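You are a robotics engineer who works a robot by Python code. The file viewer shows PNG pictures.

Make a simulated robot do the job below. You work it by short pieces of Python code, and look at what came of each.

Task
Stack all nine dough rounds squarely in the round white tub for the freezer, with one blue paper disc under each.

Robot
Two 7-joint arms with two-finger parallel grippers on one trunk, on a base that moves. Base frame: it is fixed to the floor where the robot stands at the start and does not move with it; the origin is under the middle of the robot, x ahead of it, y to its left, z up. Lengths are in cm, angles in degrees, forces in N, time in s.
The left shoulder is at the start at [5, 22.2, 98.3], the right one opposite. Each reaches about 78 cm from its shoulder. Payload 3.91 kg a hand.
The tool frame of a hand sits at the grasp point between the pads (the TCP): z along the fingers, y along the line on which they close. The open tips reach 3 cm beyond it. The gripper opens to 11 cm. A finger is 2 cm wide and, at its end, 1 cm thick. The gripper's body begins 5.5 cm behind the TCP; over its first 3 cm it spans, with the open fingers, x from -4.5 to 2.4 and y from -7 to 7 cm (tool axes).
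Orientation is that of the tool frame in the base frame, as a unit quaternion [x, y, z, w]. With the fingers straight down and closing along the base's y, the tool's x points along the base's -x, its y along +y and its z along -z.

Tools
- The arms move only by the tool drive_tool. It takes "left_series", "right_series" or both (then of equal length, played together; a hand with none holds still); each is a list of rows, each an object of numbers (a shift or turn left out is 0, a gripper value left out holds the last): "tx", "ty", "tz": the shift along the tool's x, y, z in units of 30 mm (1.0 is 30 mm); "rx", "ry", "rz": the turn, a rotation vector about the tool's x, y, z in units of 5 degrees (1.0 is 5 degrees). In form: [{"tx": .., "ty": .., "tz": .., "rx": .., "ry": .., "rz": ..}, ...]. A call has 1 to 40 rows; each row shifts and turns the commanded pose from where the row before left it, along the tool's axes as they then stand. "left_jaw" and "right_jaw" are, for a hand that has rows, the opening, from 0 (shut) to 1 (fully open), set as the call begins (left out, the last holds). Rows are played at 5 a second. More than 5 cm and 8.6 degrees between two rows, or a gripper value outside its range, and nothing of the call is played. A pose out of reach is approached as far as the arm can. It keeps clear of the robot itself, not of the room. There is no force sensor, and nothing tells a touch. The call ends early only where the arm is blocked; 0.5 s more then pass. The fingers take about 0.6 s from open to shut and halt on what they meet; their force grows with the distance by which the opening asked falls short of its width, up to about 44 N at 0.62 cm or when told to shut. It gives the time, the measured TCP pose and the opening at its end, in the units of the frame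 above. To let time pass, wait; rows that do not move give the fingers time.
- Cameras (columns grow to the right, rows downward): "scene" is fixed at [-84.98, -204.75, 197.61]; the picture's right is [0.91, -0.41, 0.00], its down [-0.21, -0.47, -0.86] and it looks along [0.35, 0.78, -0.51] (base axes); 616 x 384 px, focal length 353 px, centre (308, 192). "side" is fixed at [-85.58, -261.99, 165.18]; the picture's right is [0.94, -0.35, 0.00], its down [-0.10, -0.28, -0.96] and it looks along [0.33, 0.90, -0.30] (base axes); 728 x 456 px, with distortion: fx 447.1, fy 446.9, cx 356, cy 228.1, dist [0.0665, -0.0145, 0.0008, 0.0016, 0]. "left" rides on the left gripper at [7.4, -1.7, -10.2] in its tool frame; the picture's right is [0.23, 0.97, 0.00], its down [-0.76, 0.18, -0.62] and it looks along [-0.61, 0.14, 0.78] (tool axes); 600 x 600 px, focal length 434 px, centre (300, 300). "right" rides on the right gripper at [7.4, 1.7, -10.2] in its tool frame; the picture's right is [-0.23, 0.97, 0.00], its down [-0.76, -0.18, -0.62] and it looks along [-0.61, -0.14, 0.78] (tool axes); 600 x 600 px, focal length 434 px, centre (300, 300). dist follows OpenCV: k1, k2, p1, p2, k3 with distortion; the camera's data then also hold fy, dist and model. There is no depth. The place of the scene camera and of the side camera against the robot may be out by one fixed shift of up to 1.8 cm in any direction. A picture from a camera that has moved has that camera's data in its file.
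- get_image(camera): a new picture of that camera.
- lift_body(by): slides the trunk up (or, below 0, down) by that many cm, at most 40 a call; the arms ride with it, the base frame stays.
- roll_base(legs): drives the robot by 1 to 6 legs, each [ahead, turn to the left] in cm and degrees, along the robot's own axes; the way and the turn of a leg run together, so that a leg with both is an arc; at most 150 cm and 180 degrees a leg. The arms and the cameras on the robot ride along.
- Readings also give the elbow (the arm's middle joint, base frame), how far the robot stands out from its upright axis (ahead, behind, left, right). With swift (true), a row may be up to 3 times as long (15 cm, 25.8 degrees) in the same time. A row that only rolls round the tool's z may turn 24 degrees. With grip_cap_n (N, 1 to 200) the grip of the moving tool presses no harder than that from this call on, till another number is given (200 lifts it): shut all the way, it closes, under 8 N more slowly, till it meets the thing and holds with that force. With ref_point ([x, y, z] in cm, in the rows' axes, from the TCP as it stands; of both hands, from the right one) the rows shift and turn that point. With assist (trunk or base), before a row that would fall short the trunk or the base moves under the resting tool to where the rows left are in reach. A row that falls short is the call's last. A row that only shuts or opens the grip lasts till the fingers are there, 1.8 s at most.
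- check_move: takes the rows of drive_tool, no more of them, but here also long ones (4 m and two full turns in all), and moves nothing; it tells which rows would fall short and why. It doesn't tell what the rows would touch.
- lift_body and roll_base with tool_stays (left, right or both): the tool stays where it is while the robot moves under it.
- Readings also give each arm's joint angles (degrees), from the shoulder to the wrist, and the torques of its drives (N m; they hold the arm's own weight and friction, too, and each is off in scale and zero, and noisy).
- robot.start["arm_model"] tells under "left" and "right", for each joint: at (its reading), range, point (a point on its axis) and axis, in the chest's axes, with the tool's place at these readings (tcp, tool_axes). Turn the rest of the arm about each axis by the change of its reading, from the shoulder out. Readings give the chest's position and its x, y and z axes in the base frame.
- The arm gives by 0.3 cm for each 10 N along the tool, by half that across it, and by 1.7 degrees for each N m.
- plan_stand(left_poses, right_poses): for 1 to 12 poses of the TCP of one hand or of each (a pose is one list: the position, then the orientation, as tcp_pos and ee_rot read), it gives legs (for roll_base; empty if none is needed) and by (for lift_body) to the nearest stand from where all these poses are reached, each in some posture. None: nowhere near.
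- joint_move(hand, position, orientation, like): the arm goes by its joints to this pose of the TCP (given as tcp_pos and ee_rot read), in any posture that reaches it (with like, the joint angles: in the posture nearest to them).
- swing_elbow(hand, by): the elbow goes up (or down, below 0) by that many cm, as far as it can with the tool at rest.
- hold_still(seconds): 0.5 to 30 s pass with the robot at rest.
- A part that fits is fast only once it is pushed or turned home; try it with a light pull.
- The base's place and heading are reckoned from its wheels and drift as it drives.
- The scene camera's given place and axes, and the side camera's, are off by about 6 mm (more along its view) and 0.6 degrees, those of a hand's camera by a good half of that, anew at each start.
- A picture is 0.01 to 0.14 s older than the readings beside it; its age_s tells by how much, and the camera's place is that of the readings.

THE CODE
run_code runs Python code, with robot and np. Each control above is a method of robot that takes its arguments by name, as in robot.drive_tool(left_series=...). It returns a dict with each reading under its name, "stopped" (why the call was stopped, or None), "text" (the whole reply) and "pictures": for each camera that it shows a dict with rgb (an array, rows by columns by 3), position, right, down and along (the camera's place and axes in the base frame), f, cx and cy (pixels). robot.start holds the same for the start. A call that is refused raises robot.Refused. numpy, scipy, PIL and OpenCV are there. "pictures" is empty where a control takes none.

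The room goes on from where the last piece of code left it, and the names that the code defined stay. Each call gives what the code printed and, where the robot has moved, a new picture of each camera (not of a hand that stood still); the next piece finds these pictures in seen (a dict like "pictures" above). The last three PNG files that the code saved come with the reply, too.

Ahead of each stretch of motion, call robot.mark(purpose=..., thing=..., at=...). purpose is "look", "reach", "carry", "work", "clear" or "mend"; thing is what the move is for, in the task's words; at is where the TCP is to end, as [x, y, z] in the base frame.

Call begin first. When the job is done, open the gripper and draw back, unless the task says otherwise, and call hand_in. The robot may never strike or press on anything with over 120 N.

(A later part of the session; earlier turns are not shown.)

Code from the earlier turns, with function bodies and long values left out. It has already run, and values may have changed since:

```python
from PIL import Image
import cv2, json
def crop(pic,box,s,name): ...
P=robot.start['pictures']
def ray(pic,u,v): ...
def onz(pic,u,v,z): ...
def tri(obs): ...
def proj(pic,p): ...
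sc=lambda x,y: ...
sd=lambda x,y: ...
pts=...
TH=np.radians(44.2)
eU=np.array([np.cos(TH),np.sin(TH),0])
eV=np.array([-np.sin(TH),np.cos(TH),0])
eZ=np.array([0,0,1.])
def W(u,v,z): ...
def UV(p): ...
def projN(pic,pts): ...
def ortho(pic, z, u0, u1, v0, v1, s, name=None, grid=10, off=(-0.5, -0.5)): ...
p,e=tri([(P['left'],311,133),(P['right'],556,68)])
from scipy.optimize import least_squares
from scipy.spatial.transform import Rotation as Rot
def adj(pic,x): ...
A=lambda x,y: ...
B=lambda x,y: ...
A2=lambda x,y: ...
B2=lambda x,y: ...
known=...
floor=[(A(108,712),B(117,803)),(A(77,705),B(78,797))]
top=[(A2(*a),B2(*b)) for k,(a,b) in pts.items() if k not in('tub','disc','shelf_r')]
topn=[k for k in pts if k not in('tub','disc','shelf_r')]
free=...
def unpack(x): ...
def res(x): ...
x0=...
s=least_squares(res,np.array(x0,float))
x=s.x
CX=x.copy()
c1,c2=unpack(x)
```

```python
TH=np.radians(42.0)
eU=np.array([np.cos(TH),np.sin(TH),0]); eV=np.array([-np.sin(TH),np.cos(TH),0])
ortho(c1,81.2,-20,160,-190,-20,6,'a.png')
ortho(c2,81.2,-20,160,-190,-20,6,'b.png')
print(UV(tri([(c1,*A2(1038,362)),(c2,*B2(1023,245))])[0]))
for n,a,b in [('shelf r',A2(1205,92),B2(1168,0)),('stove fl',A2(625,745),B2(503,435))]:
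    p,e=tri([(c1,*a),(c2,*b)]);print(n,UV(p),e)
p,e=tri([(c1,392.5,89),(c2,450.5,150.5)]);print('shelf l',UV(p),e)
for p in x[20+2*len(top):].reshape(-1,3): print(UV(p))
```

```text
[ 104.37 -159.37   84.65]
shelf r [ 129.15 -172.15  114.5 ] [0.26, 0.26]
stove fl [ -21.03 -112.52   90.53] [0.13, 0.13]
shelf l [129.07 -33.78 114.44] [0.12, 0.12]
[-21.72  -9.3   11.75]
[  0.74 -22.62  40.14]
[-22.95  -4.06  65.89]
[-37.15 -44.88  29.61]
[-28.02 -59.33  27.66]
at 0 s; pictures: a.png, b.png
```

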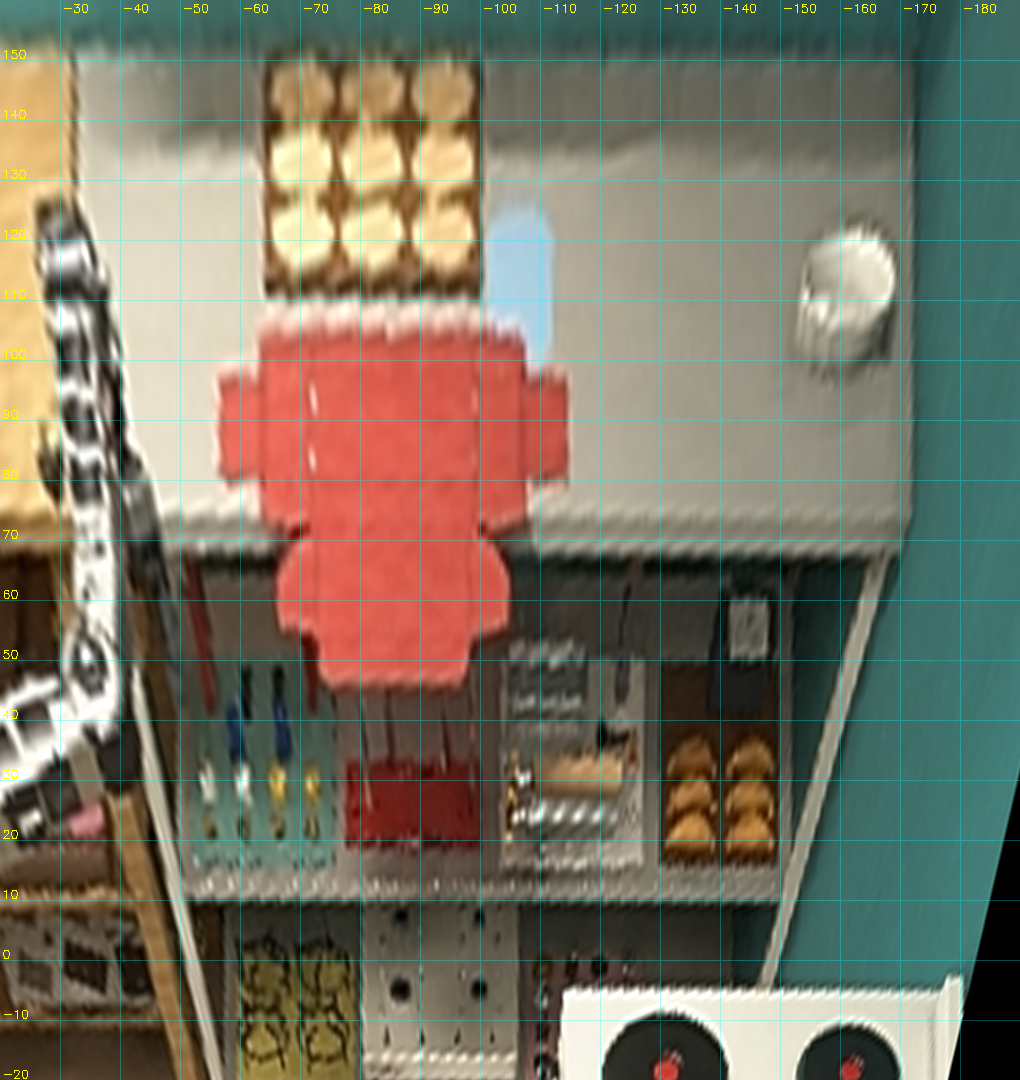

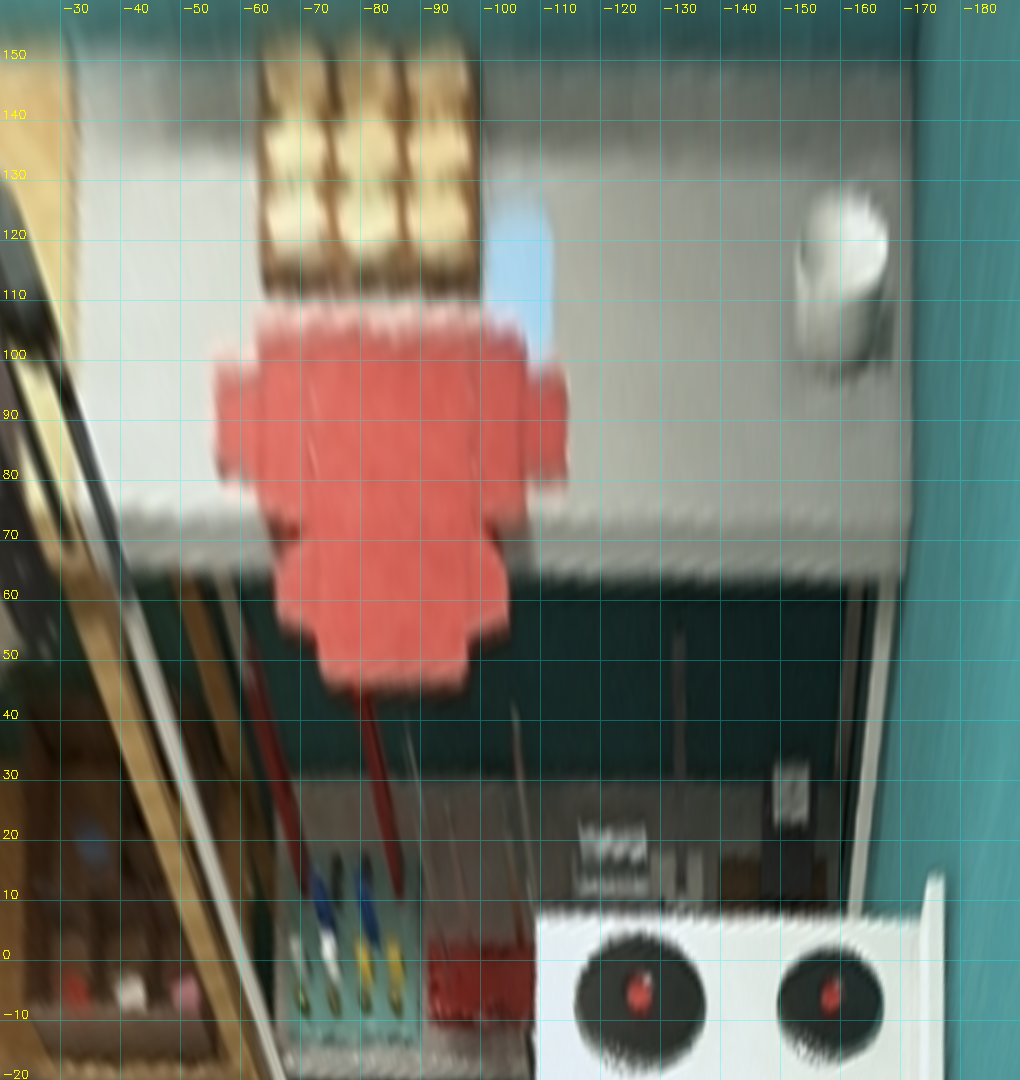

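```python
def ori(az,tilt,roll=0):
    """az: heading (deg, room frame, 0=+U) toward which fingers lean; tilt from straight down"""
    a=TH+np.radians(az)
    R0=Rot.from_quat([0,1,0,0])
    return Rot.from_euler('z',a)*Rot.from_euler('y',-np.radians(tilt))*R0*Rot.from_euler('z',np.radians(roll))
def pose(u,v,z,R): return [float(a) for a in list(W(u,v,z))+list(R.as_quat())]
def endof(legs,s=(0.06,0.47,0)):
    x,y,h=s;h=np.radians(h)
    for d,t in legs:
        t=np.radians(t)
        if abs(t)<1e-6: x+=d*np.cos(h);y+=d*np.sin(h)
        else: x+=d/t*(np.sin(h+t)-np.sin(h));y-=d/t*(np.cos(h+t)-np.cos(h))
        h+=t
    return np.r_[UV([x,y,0])[:2],np.degrees(h-TH)]
for name,(u,v) in {'farL':(142,-70),'farR':(142,-93.5),'midM':(130,-82),'nearM':(118,-82),'disc':(115,-106),'tub':(104.5,-159.5)}.items():
  for tilt in (0,45):
    for hand in ('left','right'):
        try:
            r=robot.plan_stand(**{hand+'_poses':[pose(u,v,85,ori(0,tilt))]})
            print(name,tilt,hand,r['text'].replace('\n',' | '), endof(r['legs']) if r.get('legs') else '')
        except Exception as e: print(name,tilt,hand,'ERR',e)
```

```text
farL 0 left legs: None | by: None 
farL 0 right legs: None | by: None 
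farL 45 left legs: None | by: None 
farL 45 right legs: None | by: None 
farR 0 left legs: None | by: None 
farR 0 right legs: None | by: None 
farR 45 left legs: None | by: None 
farR 45 right legs: None | by: None 
midM 0 left legs: None | by: None 
midM 0 right legs: None | by: None 
midM 45 left legs: [[0.0, -6.3], [67.92, 0.0], [0.0, -53.7]] | by: 0.0 [  45.54  -50.4  -102.  ]
midM 45 right legs: [[0.0, -6.3], [67.92, 0.0], [0.0, 96.3]] | by: 0.0 [ 45.54 -50.4   48.  ]
nearM 0 left legs: None | by: None 
nearM 0 right legs: None | by: None 
nearM 45 left legs: [[0.0, -6.3], [67.92, 0.0], [0.0, -53.7]] | by: 0.0 [  45.54  -50.4  -102.  ]
nearM 45 right legs: [[0.0, -6.3], [67.92, 0.0], [0.0, 96.3]] | by: 0.0 [ 45.54 -50.4   48.  ]
disc 0 left legs: [[0.0, -28.1], [127.5, 0.0], [0.0, 13.1]] | by: 0.0 [  43.76 -119.58  -57.  ]
disc 0 right legs: None | by: None 
disc 45 left legs: [[0.0, -29.7], [120.93, 0.0], [0.0, 29.7]] | by: 0.0 [  38.33 -114.5   -42.  ]
disc 45 right legs: [[0.0, -28.3], [110.74, 0.0], [0.0, 118.3]] | by: -10.0 [  37.69 -103.95   48.  ]
tub 0 left legs: [[0.0, -28.1], [127.5, 0.0], [0.0, -31.9]] | by: 0.0 [  43.76 -119.58 -102.  ]
tub 0 right legs: [[0.0, -28.1], [127.5, 0.0], [0.0, 118.1]] | by: 0.0 [  43.76 -119.58   48.  ]
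tub 45 left legs: [[0.0, -28.1], [127.5, 0.0], [0.0, -31.9]] | by: 0.0 [  43.76 -119.58 -102.  ]
tub 45 right legs: [[0.0, -28.1], [127.5, 0.0], [0.0, 88.1]] | by: 0.0 [  43.76 -119.58   18.  ]
at 0 s; pictures: scene, side
```

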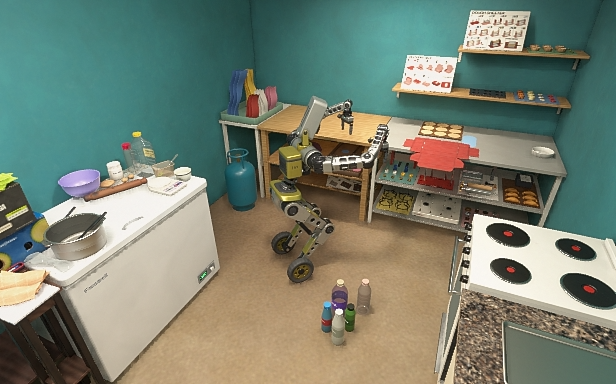

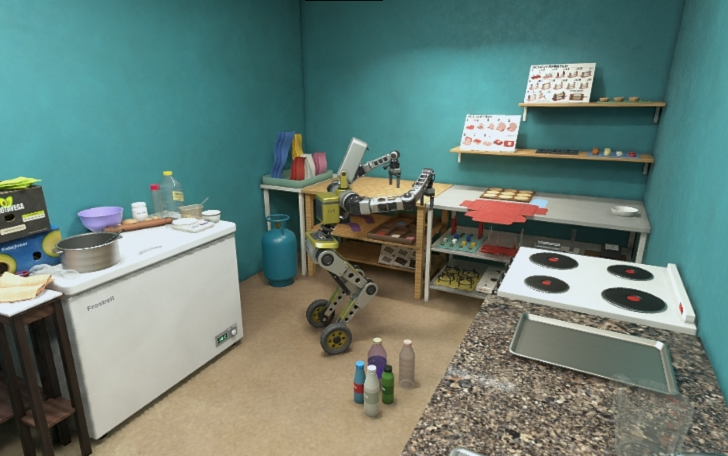

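```python
for n,a,b in [('pelvis rear-right top',(190,700),(135,620)),('pelvis front-right top',(305,690),(265,622)),('pelvis rear-left',(122,610),(88,565)),
 ('box bottom rr',(222,590),(175,517)),('box bottom fr',(310,580),(270,515)),('box top rr',(215,465),(175,385)),('head top',(385,97),(350,40)),('head front',(462,135),(425,85)),('chest low',(340,565),(310,512)),('shoulder low',(400,560),(370,470))]:
    p,e=tri([(c1,*A(*a)),(c2,*B(*b))]);print(n,p,e)
AM=robot.start['arm_model']
def fk(hand,q,full=False):
    m=AM[hand];R=np.eye(3);t=np.zeros(3);pts=[];axs=[]
    for i in range(7):
        a=np.array(m['axis'][i]);a=a/np.linalg.norm(a);p=np.array(m['point'][i])
        pts.append(R@p+t);axs.append(R@a)
        Ri=Rot.from_rotvec(a*np.radians(q[i]-m['at'][i])).as_matrix()
        t=t+R@(p-Ri@p);R=R@Ri
    tcp=R@np.array(m['tcp'])+t;Rt=R@np.array(m['tool_axes']).T
    return (tcp,Rt,np.array(pts),np.array(axs)) if full else (tcp,Rt)
for h in('left','right'):
    t,R_,p,a=fk(h,[0,0,0,2,0,0,0],True);print(h,t);print(R_);print(p);print(a)
    best=max((np.linalg.norm(fk(h,[0,0,0,e,0,0,0],True)[2][5]-p[1]),e) for e in np.arange(2,40,1));print(best)
    print([(e,round(np.linalg.norm(fk(h,[0,0,0,e,0,0,0],True)[2][5]-p[1]),1)) for e in (2,10,20,30,40,60,90,120,144)])
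```

```text
pelvis rear-right top [-19.97 -14.24  76.12] [0.28, 0.28]
pelvis front-right top [ -5.32 -13.49  73.53] [0.27, 0.27]
pelvis rear-left [-18.84  11.78  74.42] [0.07, 0.07]
box bottom rr [-13.35  -8.12  85.44] [0.24, 0.24]
box bottom fr [-2.44 -8.13 84.35] [0.01, 0.01]
box top rr [-12.68  -6.58 100.08] [0.03, 0.03]
head top [ 10.38  -0.98 136.  ] [0.0, 0.0]
head front [ 19.52  -0.92 130.67] [0.15, 0.15]
chest low [ 4.06 -2.47 82.29] [0.25, 0.25]
shoulder low [  3.9  -20.81  91.88] [1.04, 1.04]
left [  6.66  22.24 -77.61]
[[-1.    0.    0.03]
 [ 0.    1.    0.  ]
 [-0.03  0.   -1.  ]]
[[  5.    15.78   0.  ]
 [  5.    22.22   0.  ]
 [  5.    22.23  -8.93]
 [  7.    22.23 -29.76]
 [  5.32  22.23 -39.04]
 [  6.    22.24 -58.62]
 [  6.18  22.23 -64.12]]
[[ 0.   -1.    0.  ]
 [ 1.    0.    0.  ]
 [-0.   -0.    1.  ]
 [-0.   -1.   -0.  ]
 [-0.03 -0.    1.  ]
 [ 0.   -1.   -0.  ]
 [-0.03 -0.    1.  ]]
(np.float64(58.7045034529585), np.int64(8))
[(2, np.float64(58.6)), (10, np.float64(58.7)), (20, np.float64(58.4)), (30, np.float64(57.6)), (40, np.float64(56.4)), (60, np.float64(52.7)), (90, np.float64(44.3)), (120, np.float64(32.8)), (144, np.float64(21.9))]
right [  6.67 -22.23 -77.6 ]
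[[-1.    0.    0.03]
 [ 0.    1.    0.  ]
 [-0.03  0.   -1.  ]]
[[  5.   -15.78   0.  ]
 [  5.   -22.22   0.  ]
 [  5.   -22.23  -8.93]
 [  7.01 -22.23 -29.76]
 [  5.33 -22.23 -39.03]
 [  6.01 -22.23 -58.62]
 [  6.2  -22.23 -64.11]]
[[ 0.   -1.    0.  ]
 [-1.    0.   -0.  ]
 [-0.    0.   -1.  ]
 [-0.   -1.   -0.  ]
 [ 0.03  0.   -1.  ]
 [-0.   -1.   -0.  ]
 [ 0.03  0.   -1.  ]]
(np.float64(58.70057888978956), np.int64(8))
[(2, np.float64(58.6)), (10, np.float64(58.7)), (20, np.float64(58.4)), (30, np.float64(57.6)), (40, np.float64(56.4)), (60, np.float64(52.7)), (90, np.float64(44.3)), (120, np.float64(32.8)), (144, np.float64(21.9))]
at 0 s; pictures: none, as the robot has not moved
```

```python
def path(legs,s,n=8):
    out=[]
    for i,(d,t) in enumerate(legs):
        for f in np.linspace(0,1,n+1)[1:]:
            out.append(endof(legs[:i]+[[d*f,t*f]],s))
    return np.array(out)
def body(st,pt):
    h=np.radians(st[2]);return np.array([st[0]+pt[0]*np.cos(h)-pt[1]*np.sin(h),st[1]+pt[0]*np.sin(h)+pt[1]*np.cos(h)])
legs=[[22,-46],[68,0],[32,62]]
pp=path(legs,(0.06,0.47,0),4)
for st in pp: print(st,'Rhand',body(st,(56,-27)),'Relb',body(st,(31,-43)),'Lknee',body(st,(20,19)),'rear',body(st,(-29,-12)),'Rwheel',body(st,(-20,-24)))
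```

```text
[  4.05  -3.76 -53.5 ] Rhand [ 15.66 -64.83] Relb [-12.08 -54.25] Lknee [31.22 -8.53] rear [-22.85  12.42] Rwheel [-27.14  -1.95]
[  6.86  -8.47 -65.  ] Rhand [  6.05 -70.64] Relb [-19.01 -54.74] Lknee [ 32.53 -18.57] rear [-16.27  12.74] Rwheel [-23.35  -0.49]
[  8.67 -13.66 -76.5 ] Rhand [ -4.51 -74.41] Relb [-25.91 -53.84] Lknee [ 31.81 -28.67] rear [-9.77 11.74] Rwheel [-19.34   0.19]
[  9.41 -19.1  -88.  ] Rhand [-15.62 -76.01] Relb [-32.48 -51.58] Lknee [ 29.1  -38.42] rear [-3.6   9.47] Rwheel [-15.27   0.05]
[ 10.   -36.09 -88.  ] Rhand [-15.03 -93.  ] Relb [-31.89 -68.57] Lknee [ 29.69 -55.41] rear [-3.   -7.52] Rwheel [-14.68 -16.94]
[ 10.6  -53.08 -88.  ] Rhand [ -14.43 -109.99] Relb [-31.3  -85.56] Lknee [ 30.28 -72.4 ] rear [ -2.41 -24.51] Rwheel [-14.09 -33.93]
[ 11.19 -70.07 -88.  ] Rhand [ -13.84 -126.98] Relb [ -30.7  -102.55] Lknee [ 30.88 -89.39] rear [ -1.82 -41.5 ] Rwheel [-13.49 -50.92]
[ 11.78 -87.06 -88.  ] Rhand [ -13.25 -143.97] Relb [ -30.11 -119.54] Lknee [  31.47 -106.38] rear [ -1.22 -58.49] Rwheel [-12.9  -67.91]
[ 13.13 -94.92 -72.5 ] Rhand [   4.22 -156.44] Relb [ -18.56 -137.41] Lknee [  37.27 -108.28] rear [ -7.03 -70.87] Rwheel [-15.77 -83.06]
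[  16.53 -102.13  -57.  ] Rhand [  24.39 -163.8 ] Relb [  -2.64 -151.55] Lknee [  43.36 -108.56] rear [ -9.32 -84.35] Rwheel [-14.49 -98.43]
[  21.74 -108.17  -41.5 ] Rhand [  45.79 -165.5 ] Relb [  16.47 -160.92] Lknee [  49.31 -107.2 ] rear [ -7.93 -97.94] Rwheel [  -9.14 -112.9 ]
[  28.37 -112.6   -26.  ] Rhand [  66.87 -161.42] Relb [  37.39 -164.84] Lknee [  54.68 -104.29] rear [  -2.95 -110.68] Rwheel [  -0.12 -125.41]
at 0 s; pictures: none, as the robot has not moved
```

```python
legs=[[25,-45],[68,0],[26,62]]
print(endof(legs))
e=endof(legs)
robot.mark(purpose='reach',thing='blue paper discs',at=[float(a) for a in W(*body(e,(49.2,21.6)),101)])
r=robot.roll_base(legs=legs)
def show(r):
    global last
    last=r
    b=r['robot x, y, heading']
    print('t',r['time_s'],'stopped',r['stopped'],'base',UV([b[0],b[1],0])[:2],round(b[2]-np.degrees(TH),1),'chest',UV(r['chest position']))
    for h in('left','right'):
        if h+'_tcp_pos' in r: print(h,UV(r[h+'_tcp_pos']),'w',r[h+'_width'],'q',r[h+'_joint angles'],'elb',UV(r[h+'_elbow']),'tq',r[h+'_joint torques'])
show(r);print(r['text'])
```

```text
[  28.25 -110.11  -25.  ]
t 12.4 stopped stopped in leg 3: the robot was blocked (the scanner: something stands in the base's way); the commanded pose is now the measured one base [  19.11 -107.35] -41.6 chest [  19.08 -107.27   98.34]
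left [  70.37 -123.83  101.15] w 11.01 q [110.3, 34.9, -79.9, 73.6, 100.9, -115.3, 42.7] elb [ 65.58 -98.38 107.48] tq [8.98, -0.59, 5.33, -0.24, 0.05, -0.04, -0.01]
right [  44.16 -157.17   95.29] w 11.02 q [96.8, 31.8, -69.0, 72.5, 88.2, -115.2, 41.3] elb [  18.17 -154.75  102.14] tq [13.76, -1.03, 5.33, 0.14, 0.03, 0.03, -0.02]
time_s: 12.4
left_tcp_pos: [135.15, -44.94, 101.15]
left_ee_rot: [-0.003, 1.0, 0.0, 0.0]
left_width: 11.01
left_joint angles: [110.3, 34.9, -79.9, 73.6, 100.9, -115.3, 42.7]
left_joint torques: [8.98, -0.59, 5.33, -0.24, 0.05, -0.04, -0.01]
left_elbow: [114.57, -29.23, 107.48]
right_tcp_pos: [137.99, -87.25, 95.29]
right_ee_rot: [-0.003, 1.0, 0.0, 0.0]
right_width: 11.02
right_joint angles: [96.8, 31.8, -69.0, 72.5, 88.2, -115.2, 41.3]
right_joint torques: [13.76, -1.03, 5.33, 0.14, 0.03, 0.03, -0.02]
right_elbow: [117.05, -102.84, 102.14]
trunk travel left (down, up): [-22.5, 25.7]
robot x, y, heading: [86.03, -66.99, 0.4]
stands out: [56.7, 29.3, 44.4, 43.5]
chest position: [85.96, -66.95, 98.34]
chest axes: [[1.0, 0.0059, 0.0], [-0.0059, 1.0, 0.0], [0.0, 0.0, 1.0]]
stopped in leg 3: the robot was blocked (the scanner: something stands in the base's way); the commanded pose is now the measured one
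at 12 s; pictures: scene, right, left, side
```

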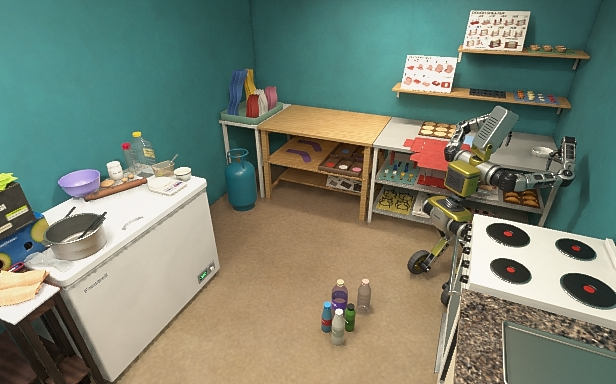

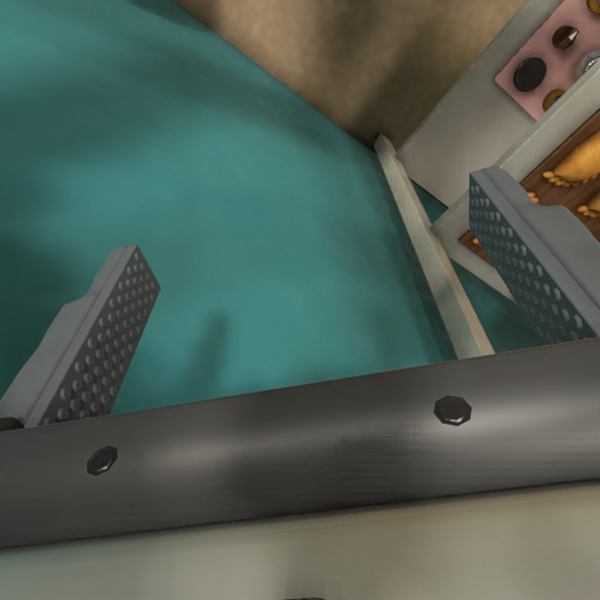

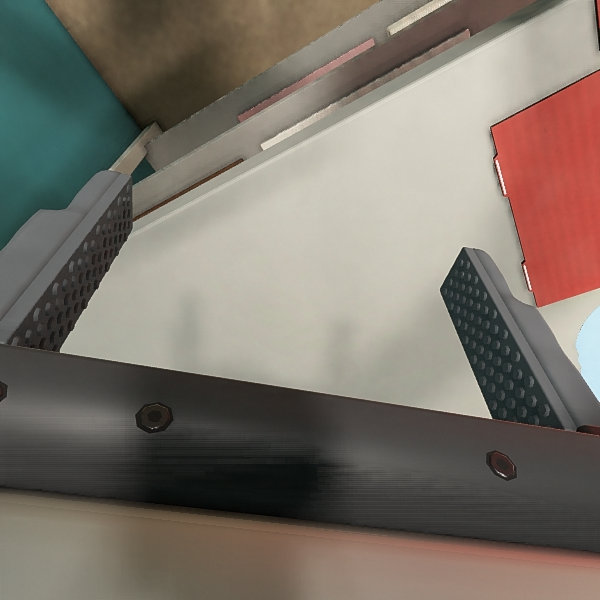

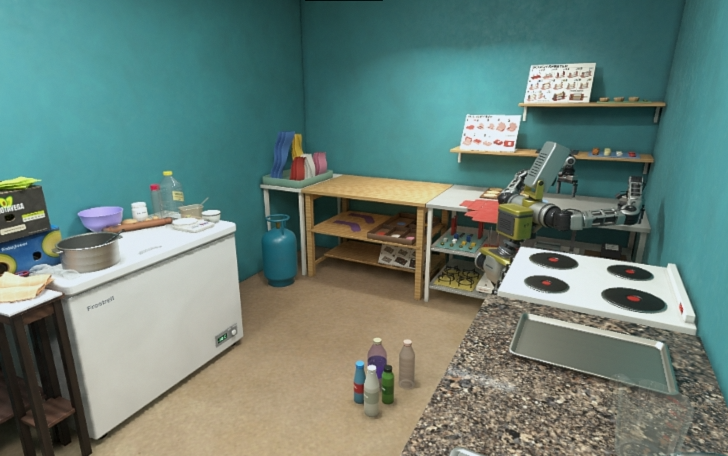

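```python
S1={k:dict(v) for k,v in seen.items()}
def fixed(pics):
    return adj(pics['scene'],np.r_[CX[0:3]+CX[12:15],CX[3:6]]),adj(pics['side'],np.r_[CX[6:9]+CX[12:15],CX[9:12]])
L=S1['left'];Rr=S1['right']
print('leg foot',UV(onz(L,155,123,0)),UV(onz(Rr,380,135,0)),UV(tri([(L,155,123),(Rr,380,135)])[0]))
print('wall base',UV(onz(L,37,0,0)),UV(onz(L,140,125,0)),UV(onz(Rr,172,0,0)),UV(onz(Rr,370,148,0)))
for z in(79,80,81,82):
    print(z,[UV(onz(L,u,v,z))[:2] for u,v in[(135,232),(560,3),(491,127),(537,306),(599,70),(577,345)]])
crop(S1['scene'],(390,90,600,330),5,'a.png')
crop(S1['side'],(450,130,670,310),5,'b.png')
f1,f2=fixed(S1)
for c in (f1,f2):
    print([proj(c,last[k]) for k in('left_tcp_pos','right_tcp_pos','left_elbow','right_elbow')])
```

```text
leg foot [  75.11 -167.55    0.  ] [  74.87 -167.26    0.  ] [  74.96 -167.35    0.16]
wall base [  43.62 -172.91    0.  ] [  73.71 -171.14    0.  ] [  23.02 -171.38    0.  ] [  74.97 -170.99    0.  ]
79 [array([  72.96, -141.38]), array([  73.16, -107.33]), array([  78.63, -112.81]), array([  97.66, -112.86]), array([  78.33, -105.58]), array([ 105.11, -110.14])]
80 [array([  72.67, -140.73]), array([  72.86, -107.73]), array([  78.16, -113.05]), array([  96.6 , -113.09]), array([  77.87, -106.03]), array([ 103.82, -110.45])]
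81 [array([  72.37, -140.08]), array([  72.56, -108.13]), array([  77.69, -113.28]), array([  95.54, -113.32]), array([  77.41, -106.49]), array([ 102.53, -110.77])]
82 [array([  72.08, -139.43]), array([  72.25, -108.53]), array([  77.21, -113.51]), array([  94.49, -113.55]), array([  76.95, -106.94]), array([ 101.24, -111.08])]
[array([498.96, 139.1 ]), array([556.1 , 169.88]), array([462.26, 128.06]), array([562.28, 177.44])]
[array([564.04, 189.97]), array([627.18, 215.27]), array([520.75, 178.3 ]), array([625.89, 214.24])]
at 12 s; pictures: a.png, b.png
```

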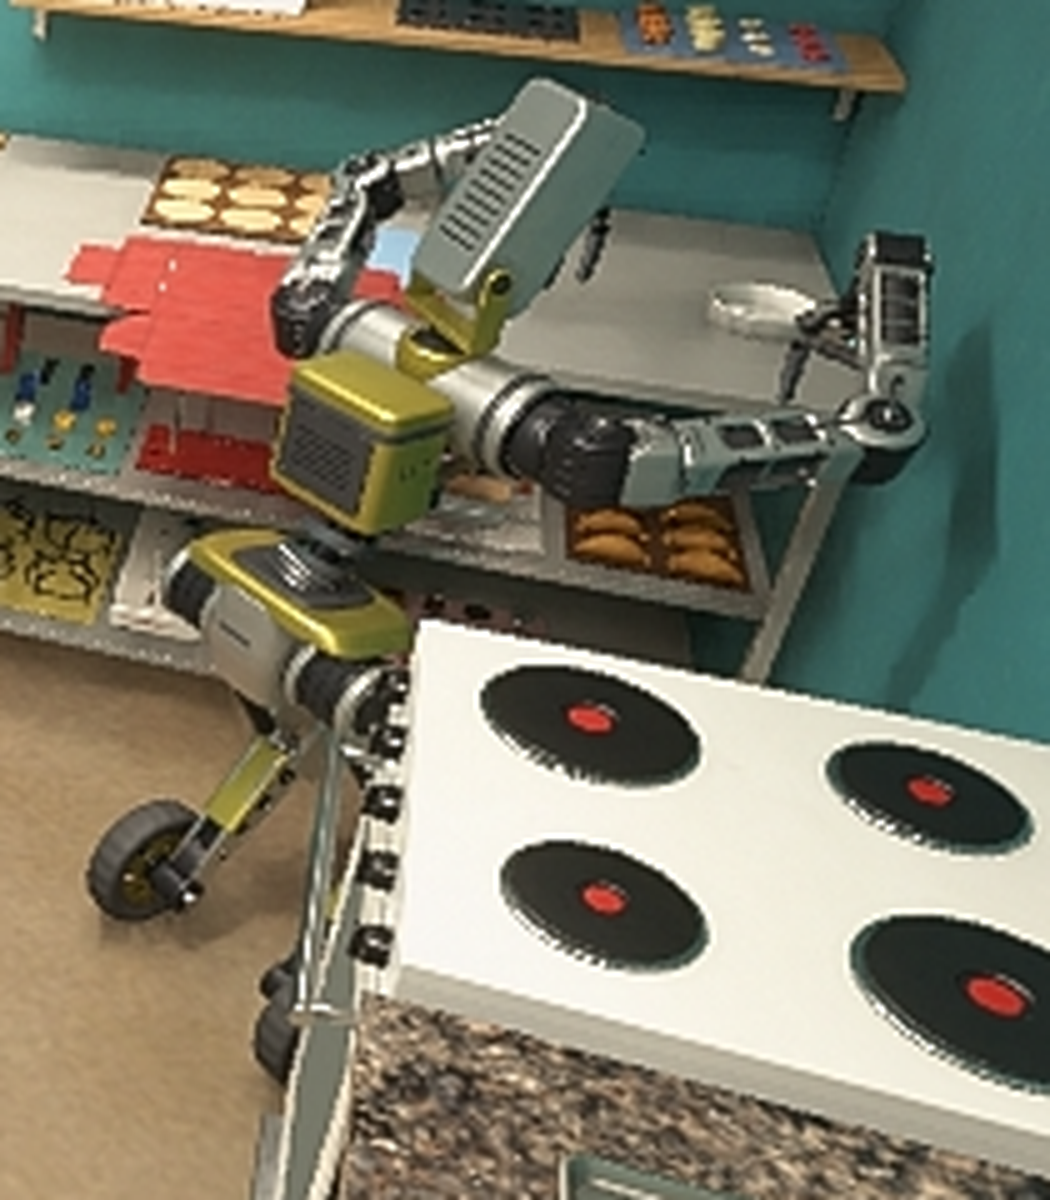

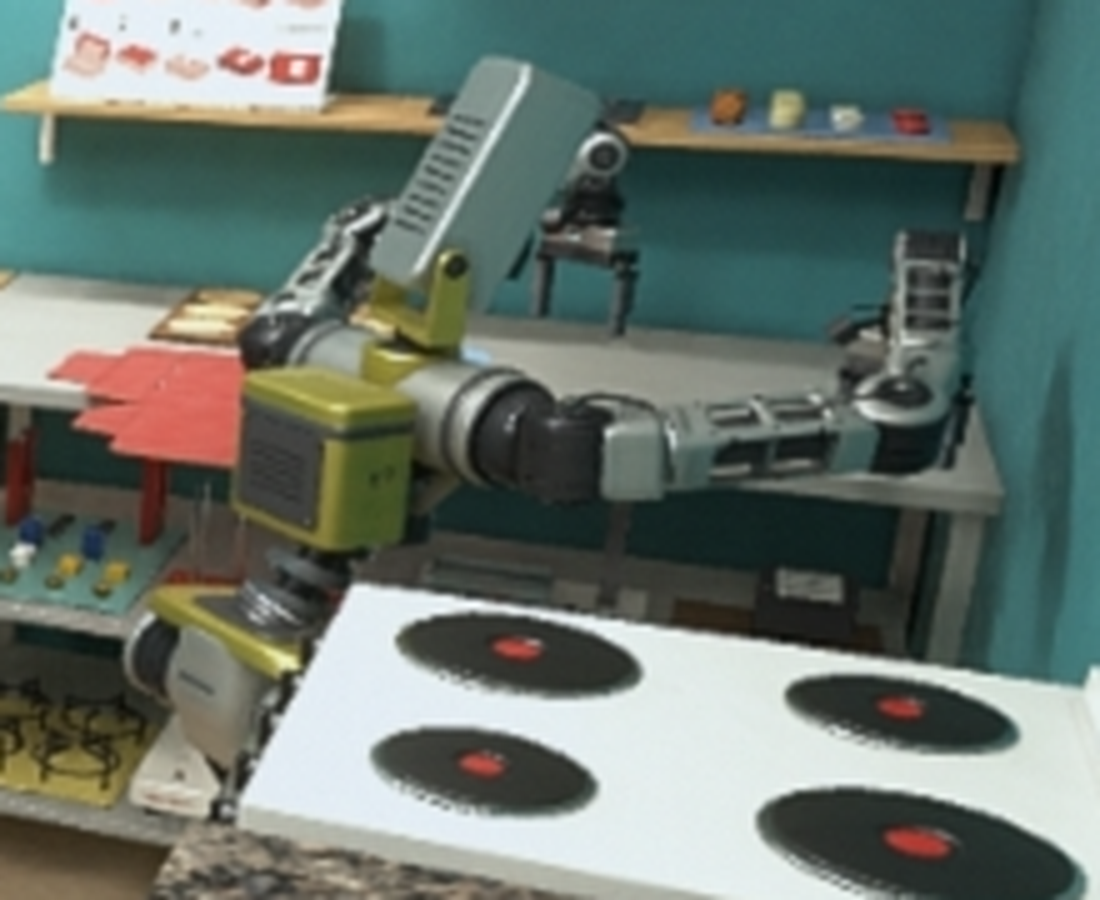

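```python
from scipy.spatial.transform import Slerp
from scipy.interpolate import PchipInterpolator
CMD={}
def sync(r=None,hands=('left','right')):
    r=r or last
    for h in hands: CMD[h]=(np.array(r[h+'_tcp_pos'],float),Rot.from_quat(r[h+'_ee_rot']))
sync()
def torows(start,poses):
    p,R=start;rows=[]
    for p2,R2 in poses:
        t=R.inv().apply(p2-p)/3.0; w=np.degrees((R.inv()*R2).as_rotvec())/5.0
        rows.append(dict(tx=float(t[0]),ty=float(t[1]),tz=float(t[2]),rx=float(w[0]),ry=float(w[1]),rz=float(w[2])))
        p,R=p2,R2
    return rows
def traj(start,wps,v=4.0,w=7.5,n=None,ease=True):
    """smooth path through waypoints [(pos,Rot)], v cm/row, w deg/row"""
    ps=[start[0]]+[np.array(a,float) for a,b in wps];Rs=[start[1]]+[b for a,b in wps]
    d=[max(np.linalg.norm(ps[i+1]-ps[i])/v,np.degrees((Rs[i].inv()*Rs[i+1]).magnitude())/w,1e-3) for i in range(len(wps))]
    T=np.r_[0,np.cumsum(d)]
    Puv=np.array([UV(p) for p in ps])
    f=PchipInterpolator(T,Puv) if len(wps)>1 else (lambda t:Puv[0]+np.outer(t/T[-1],Puv[1]-Puv[0]))
    sl=Slerp(T,Rot.concatenate(Rs))
    N=n or max(1,int(np.ceil(T[-1]+(1 if ease and T[-1]>2 else 0))))
    while True:
        wt=np.ones(N)
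        if ease and N>=4: wt[0]=.55;wt[-1]=.45
        t=np.clip(np.cumsum(wt)/wt.sum()*T[-1],0,T[-1])
        out=[(W(*a),sl(tt)) for a,tt in zip(f(t),t)]
        rows=torows(start,out)
        if all(np.linalg.norm([r['tx'],r['ty'],r['tz']])*3<4.9 and np.linalg.norm([r['rx'],r['ry'],r['rz']])*5<8.45 for r in rows): return out
        N+=1
def play(hand,poses,jaw=None,quiet=False,**kw):
    global last
    r=None
    for i in range(0,len(poses),40):
        ch=poses[i:i+40]
        a={hand+'_series':torows(CMD[hand],ch)}
        if jaw is not None:a[hand+'_jaw']=float(jaw)
        r=robot.drive_tool(**a,**kw);last=r
        CMD[hand]=ch[-1]
        if r['stopped']:
            print('STOPPED',r['stopped']);sync(r,(hand,));break
    if not quiet: rep(hand)
    return r
def rep(hand):
    r=last;p=np.array(r[hand+'_tcp_pos']);R=Rot.from_quat(r[hand+'_ee_rot'])
    print('t',r['time_s'],hand,UV(p),'err',UV(p-CMD[hand][0]),'%.1f'%np.degrees((CMD[hand][1].inv()*R).magnitude()),'w',r[hand+'_width'],'q',r[hand+'_joint angles'],'elb',UV(r[hand+'_elbow']),'chest z',r['chest position'][2])
def go(hand,wps,jaw=None,v=4.0,w=7.5,n=None,hold=0,**kw):
    ps=traj(CMD[hand],wps,v,w,n);ps+= [ps[-1]]*hold
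    return play(hand,ps,jaw,**kw)
def chk(hand,wps,start=None,**k):
    r=robot.check_move(**{hand+'_series':torows(CMD[hand],traj(CMD[hand],wps,**k))[:40]});print(r['text'])
def mark(p,t,at): robot.mark(purpose=p,thing=t,at=[float(a) for a in at])
wp=[(W(95,-102,98),ori(0,25))]
chk('left',wp)
```

```text
every row is in reach
at 12 s; pictures: scene, side
```

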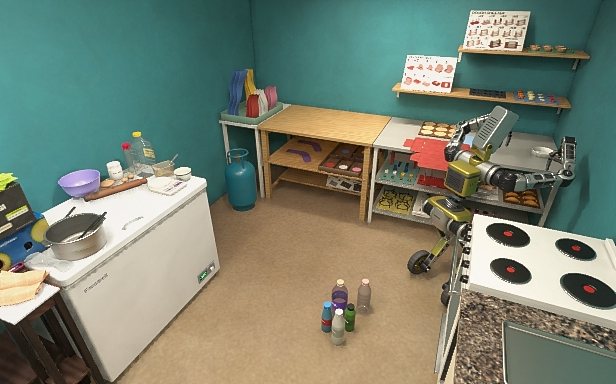

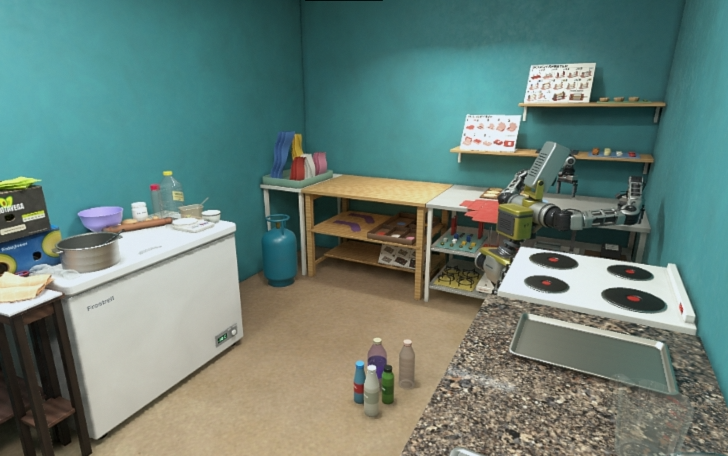

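```python
mark('reach','blue paper discs',wp[-1][0])
go('left',wp)
S2=robot.get_image(camera='left')['pictures']['left']
def up(pic,name,box=(0,0,600,420),s=2.2):
    im=Image.fromarray(pic['rgb']).crop(box).rotate(180)
    im.resize((int(im.width*s),int(im.height*s)),Image.LANCZOS).save(name)
up(S2,'a.png')
ortho(S2,80,90,152,-125,-55,15,'b.png',grid=5)
```

```text
t 14.7 left [  94.7  -101.81   98.02] err [-0.3   0.19  0.02] 0.1 w 11.01 q [116.6, 60.3, -98.2, 60.7, 77.8, -90.4, 39.0] elb [ 65.52 -85.19 105.59] chest z 98.49
at 15 s; pictures: scene, left, side, a.png, b.png
```

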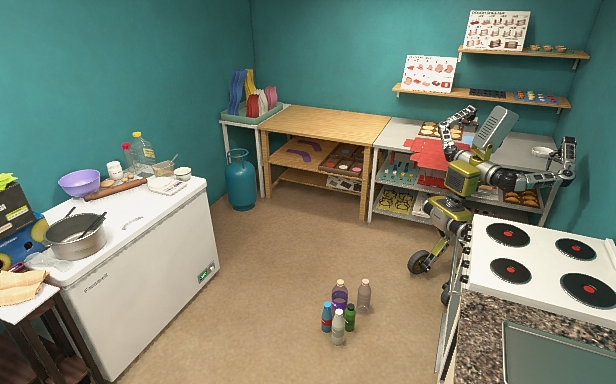

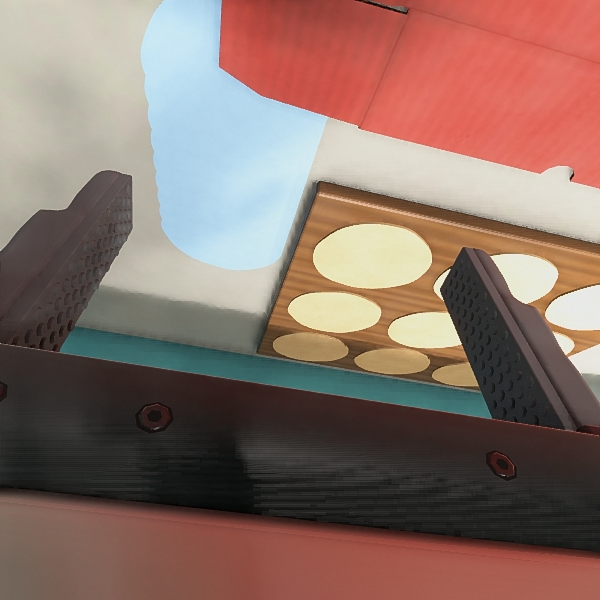

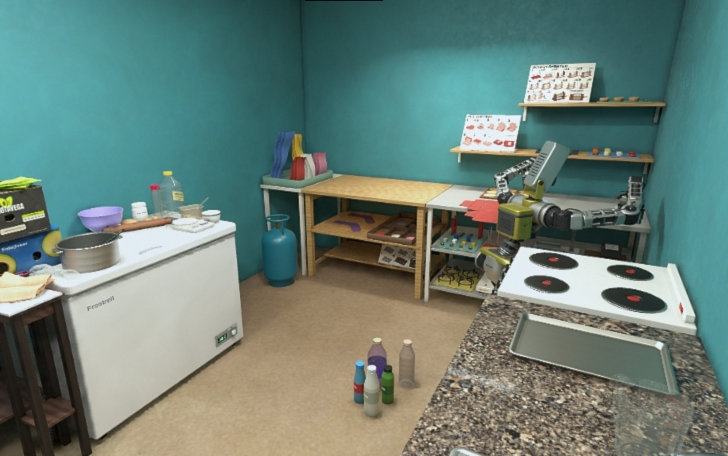

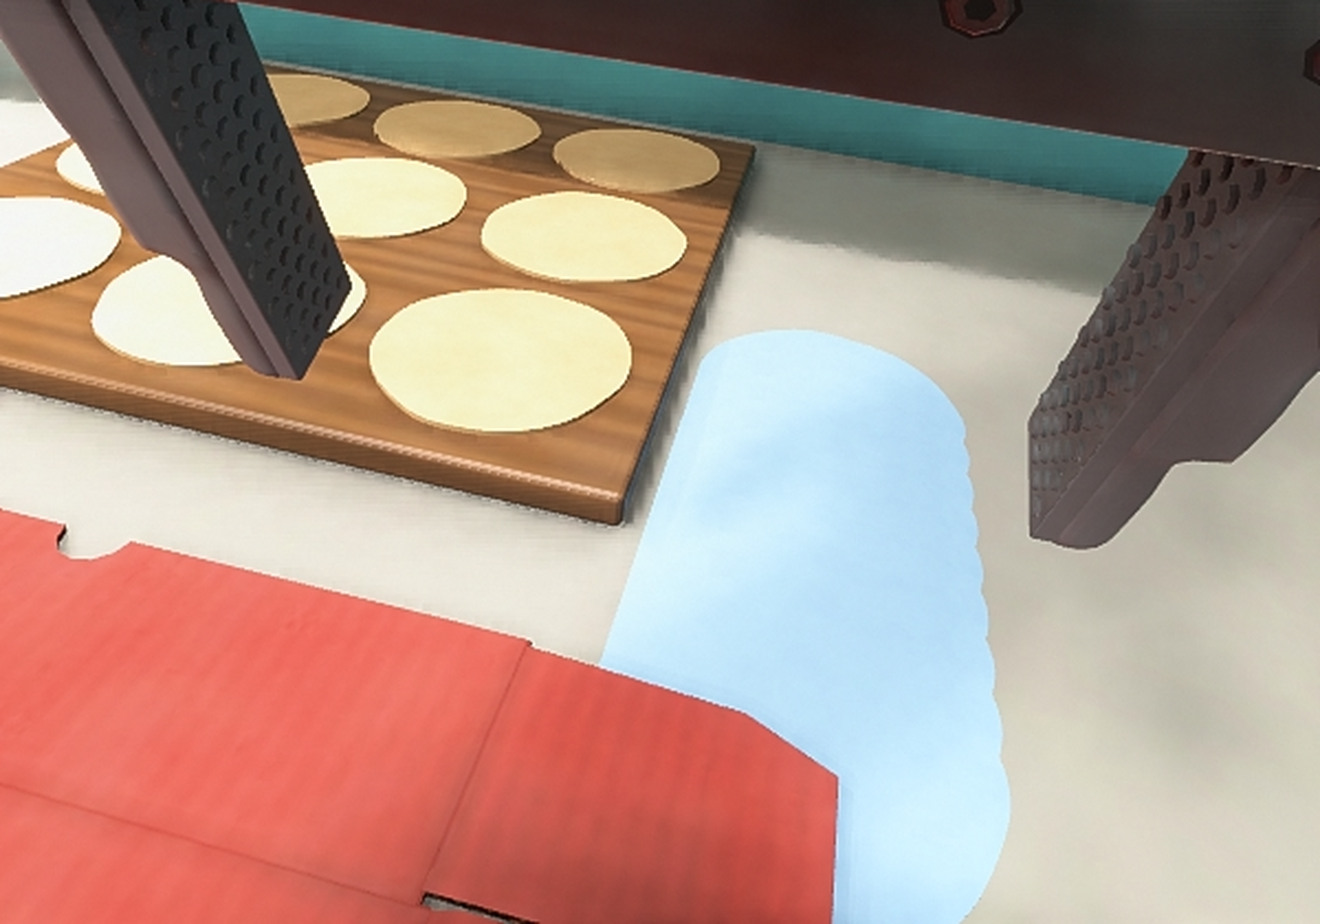

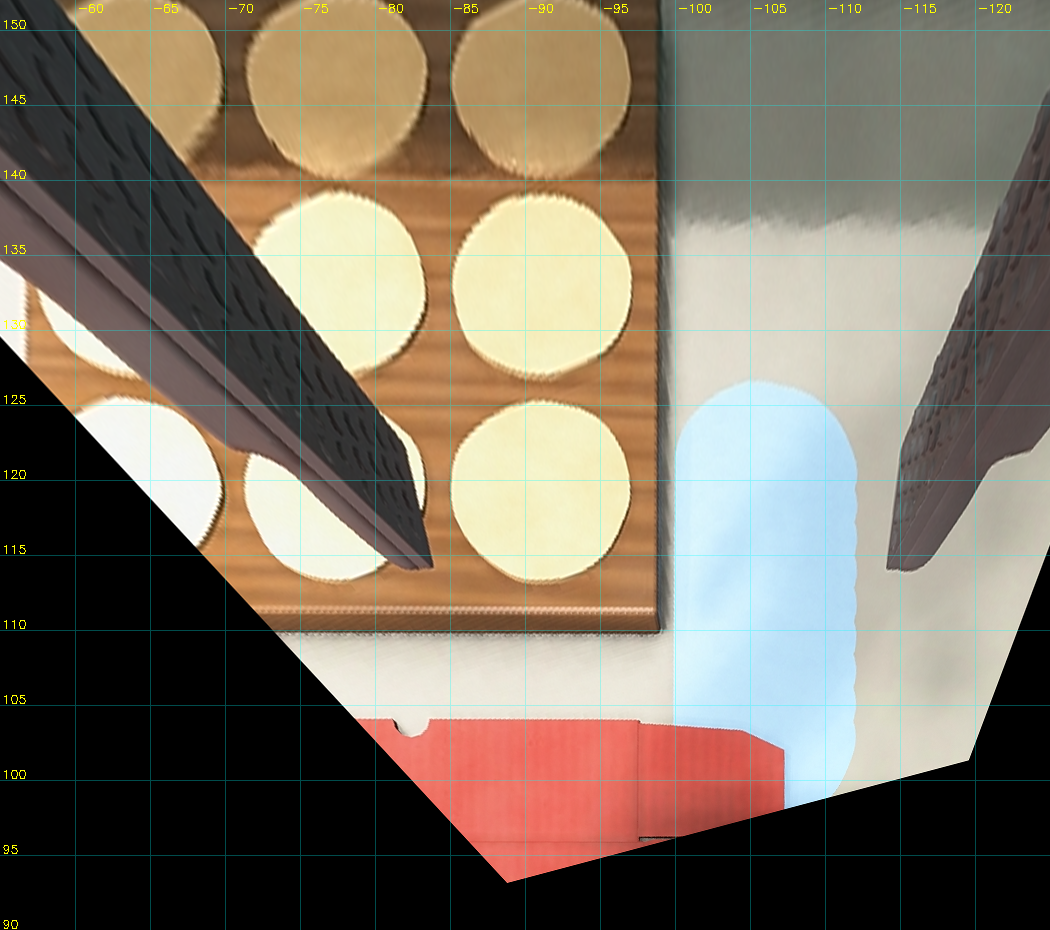

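```python
ims=[robot.get_image(camera='left')['pictures']['left']['rgb'].astype(float) for i in range(6)]
av=np.mean(ims,0)
def enh(img,box,s,name,lo,hi,ch=None,rot=True):
    a=img[box[1]:box[3],box[0]:box[2]].astype(float)
    if ch is not None:a=a[...,ch]
    a=np.clip((a-lo)/(hi-lo),0,1)*255
    im=Image.fromarray(a.astype('u1'))
    if rot: im=im.rotate(180)
    im.resize((int(im.width*s),int(im.height*s)),Image.BICUBIC).save(name)
enh(av,(120,0,350,290),4,'a.png',160,230,0)
enh(av,(240,160,460,380),5,'b.png',0,255)
```

```text
at 15 s; pictures: a.png, b.png
```

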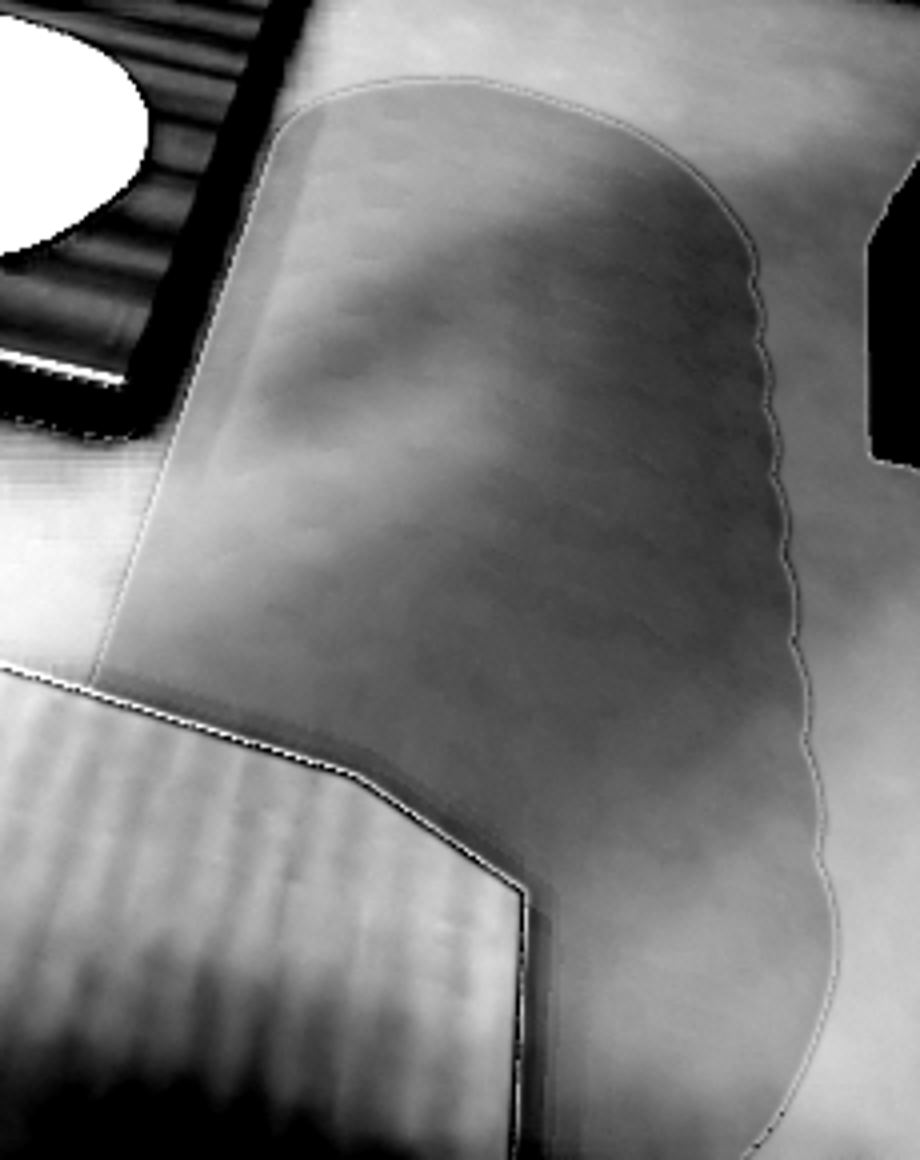

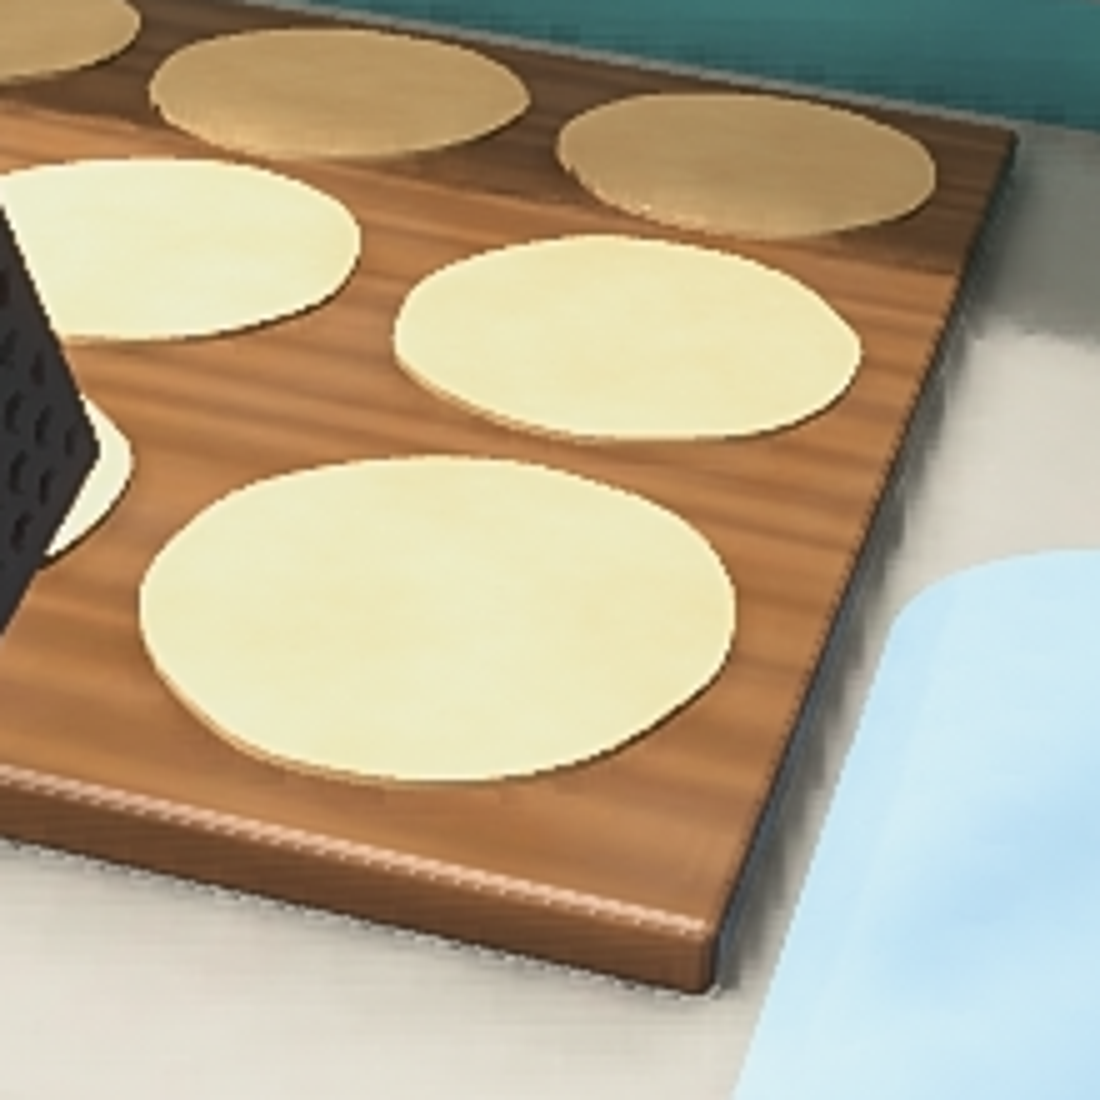

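```python
S2a=dict(S2);S2a['rgb']=av.astype('u1')
ortho(S2a,80,96,130,-116,-82,32,'a.png',grid=0)
# table height from the blank's corner seen in two left-hand pictures
crop(S1['left'],(480,60,600,420),4,'b.png')
```

```text
at 15 s; pictures: a.png, b.png
```

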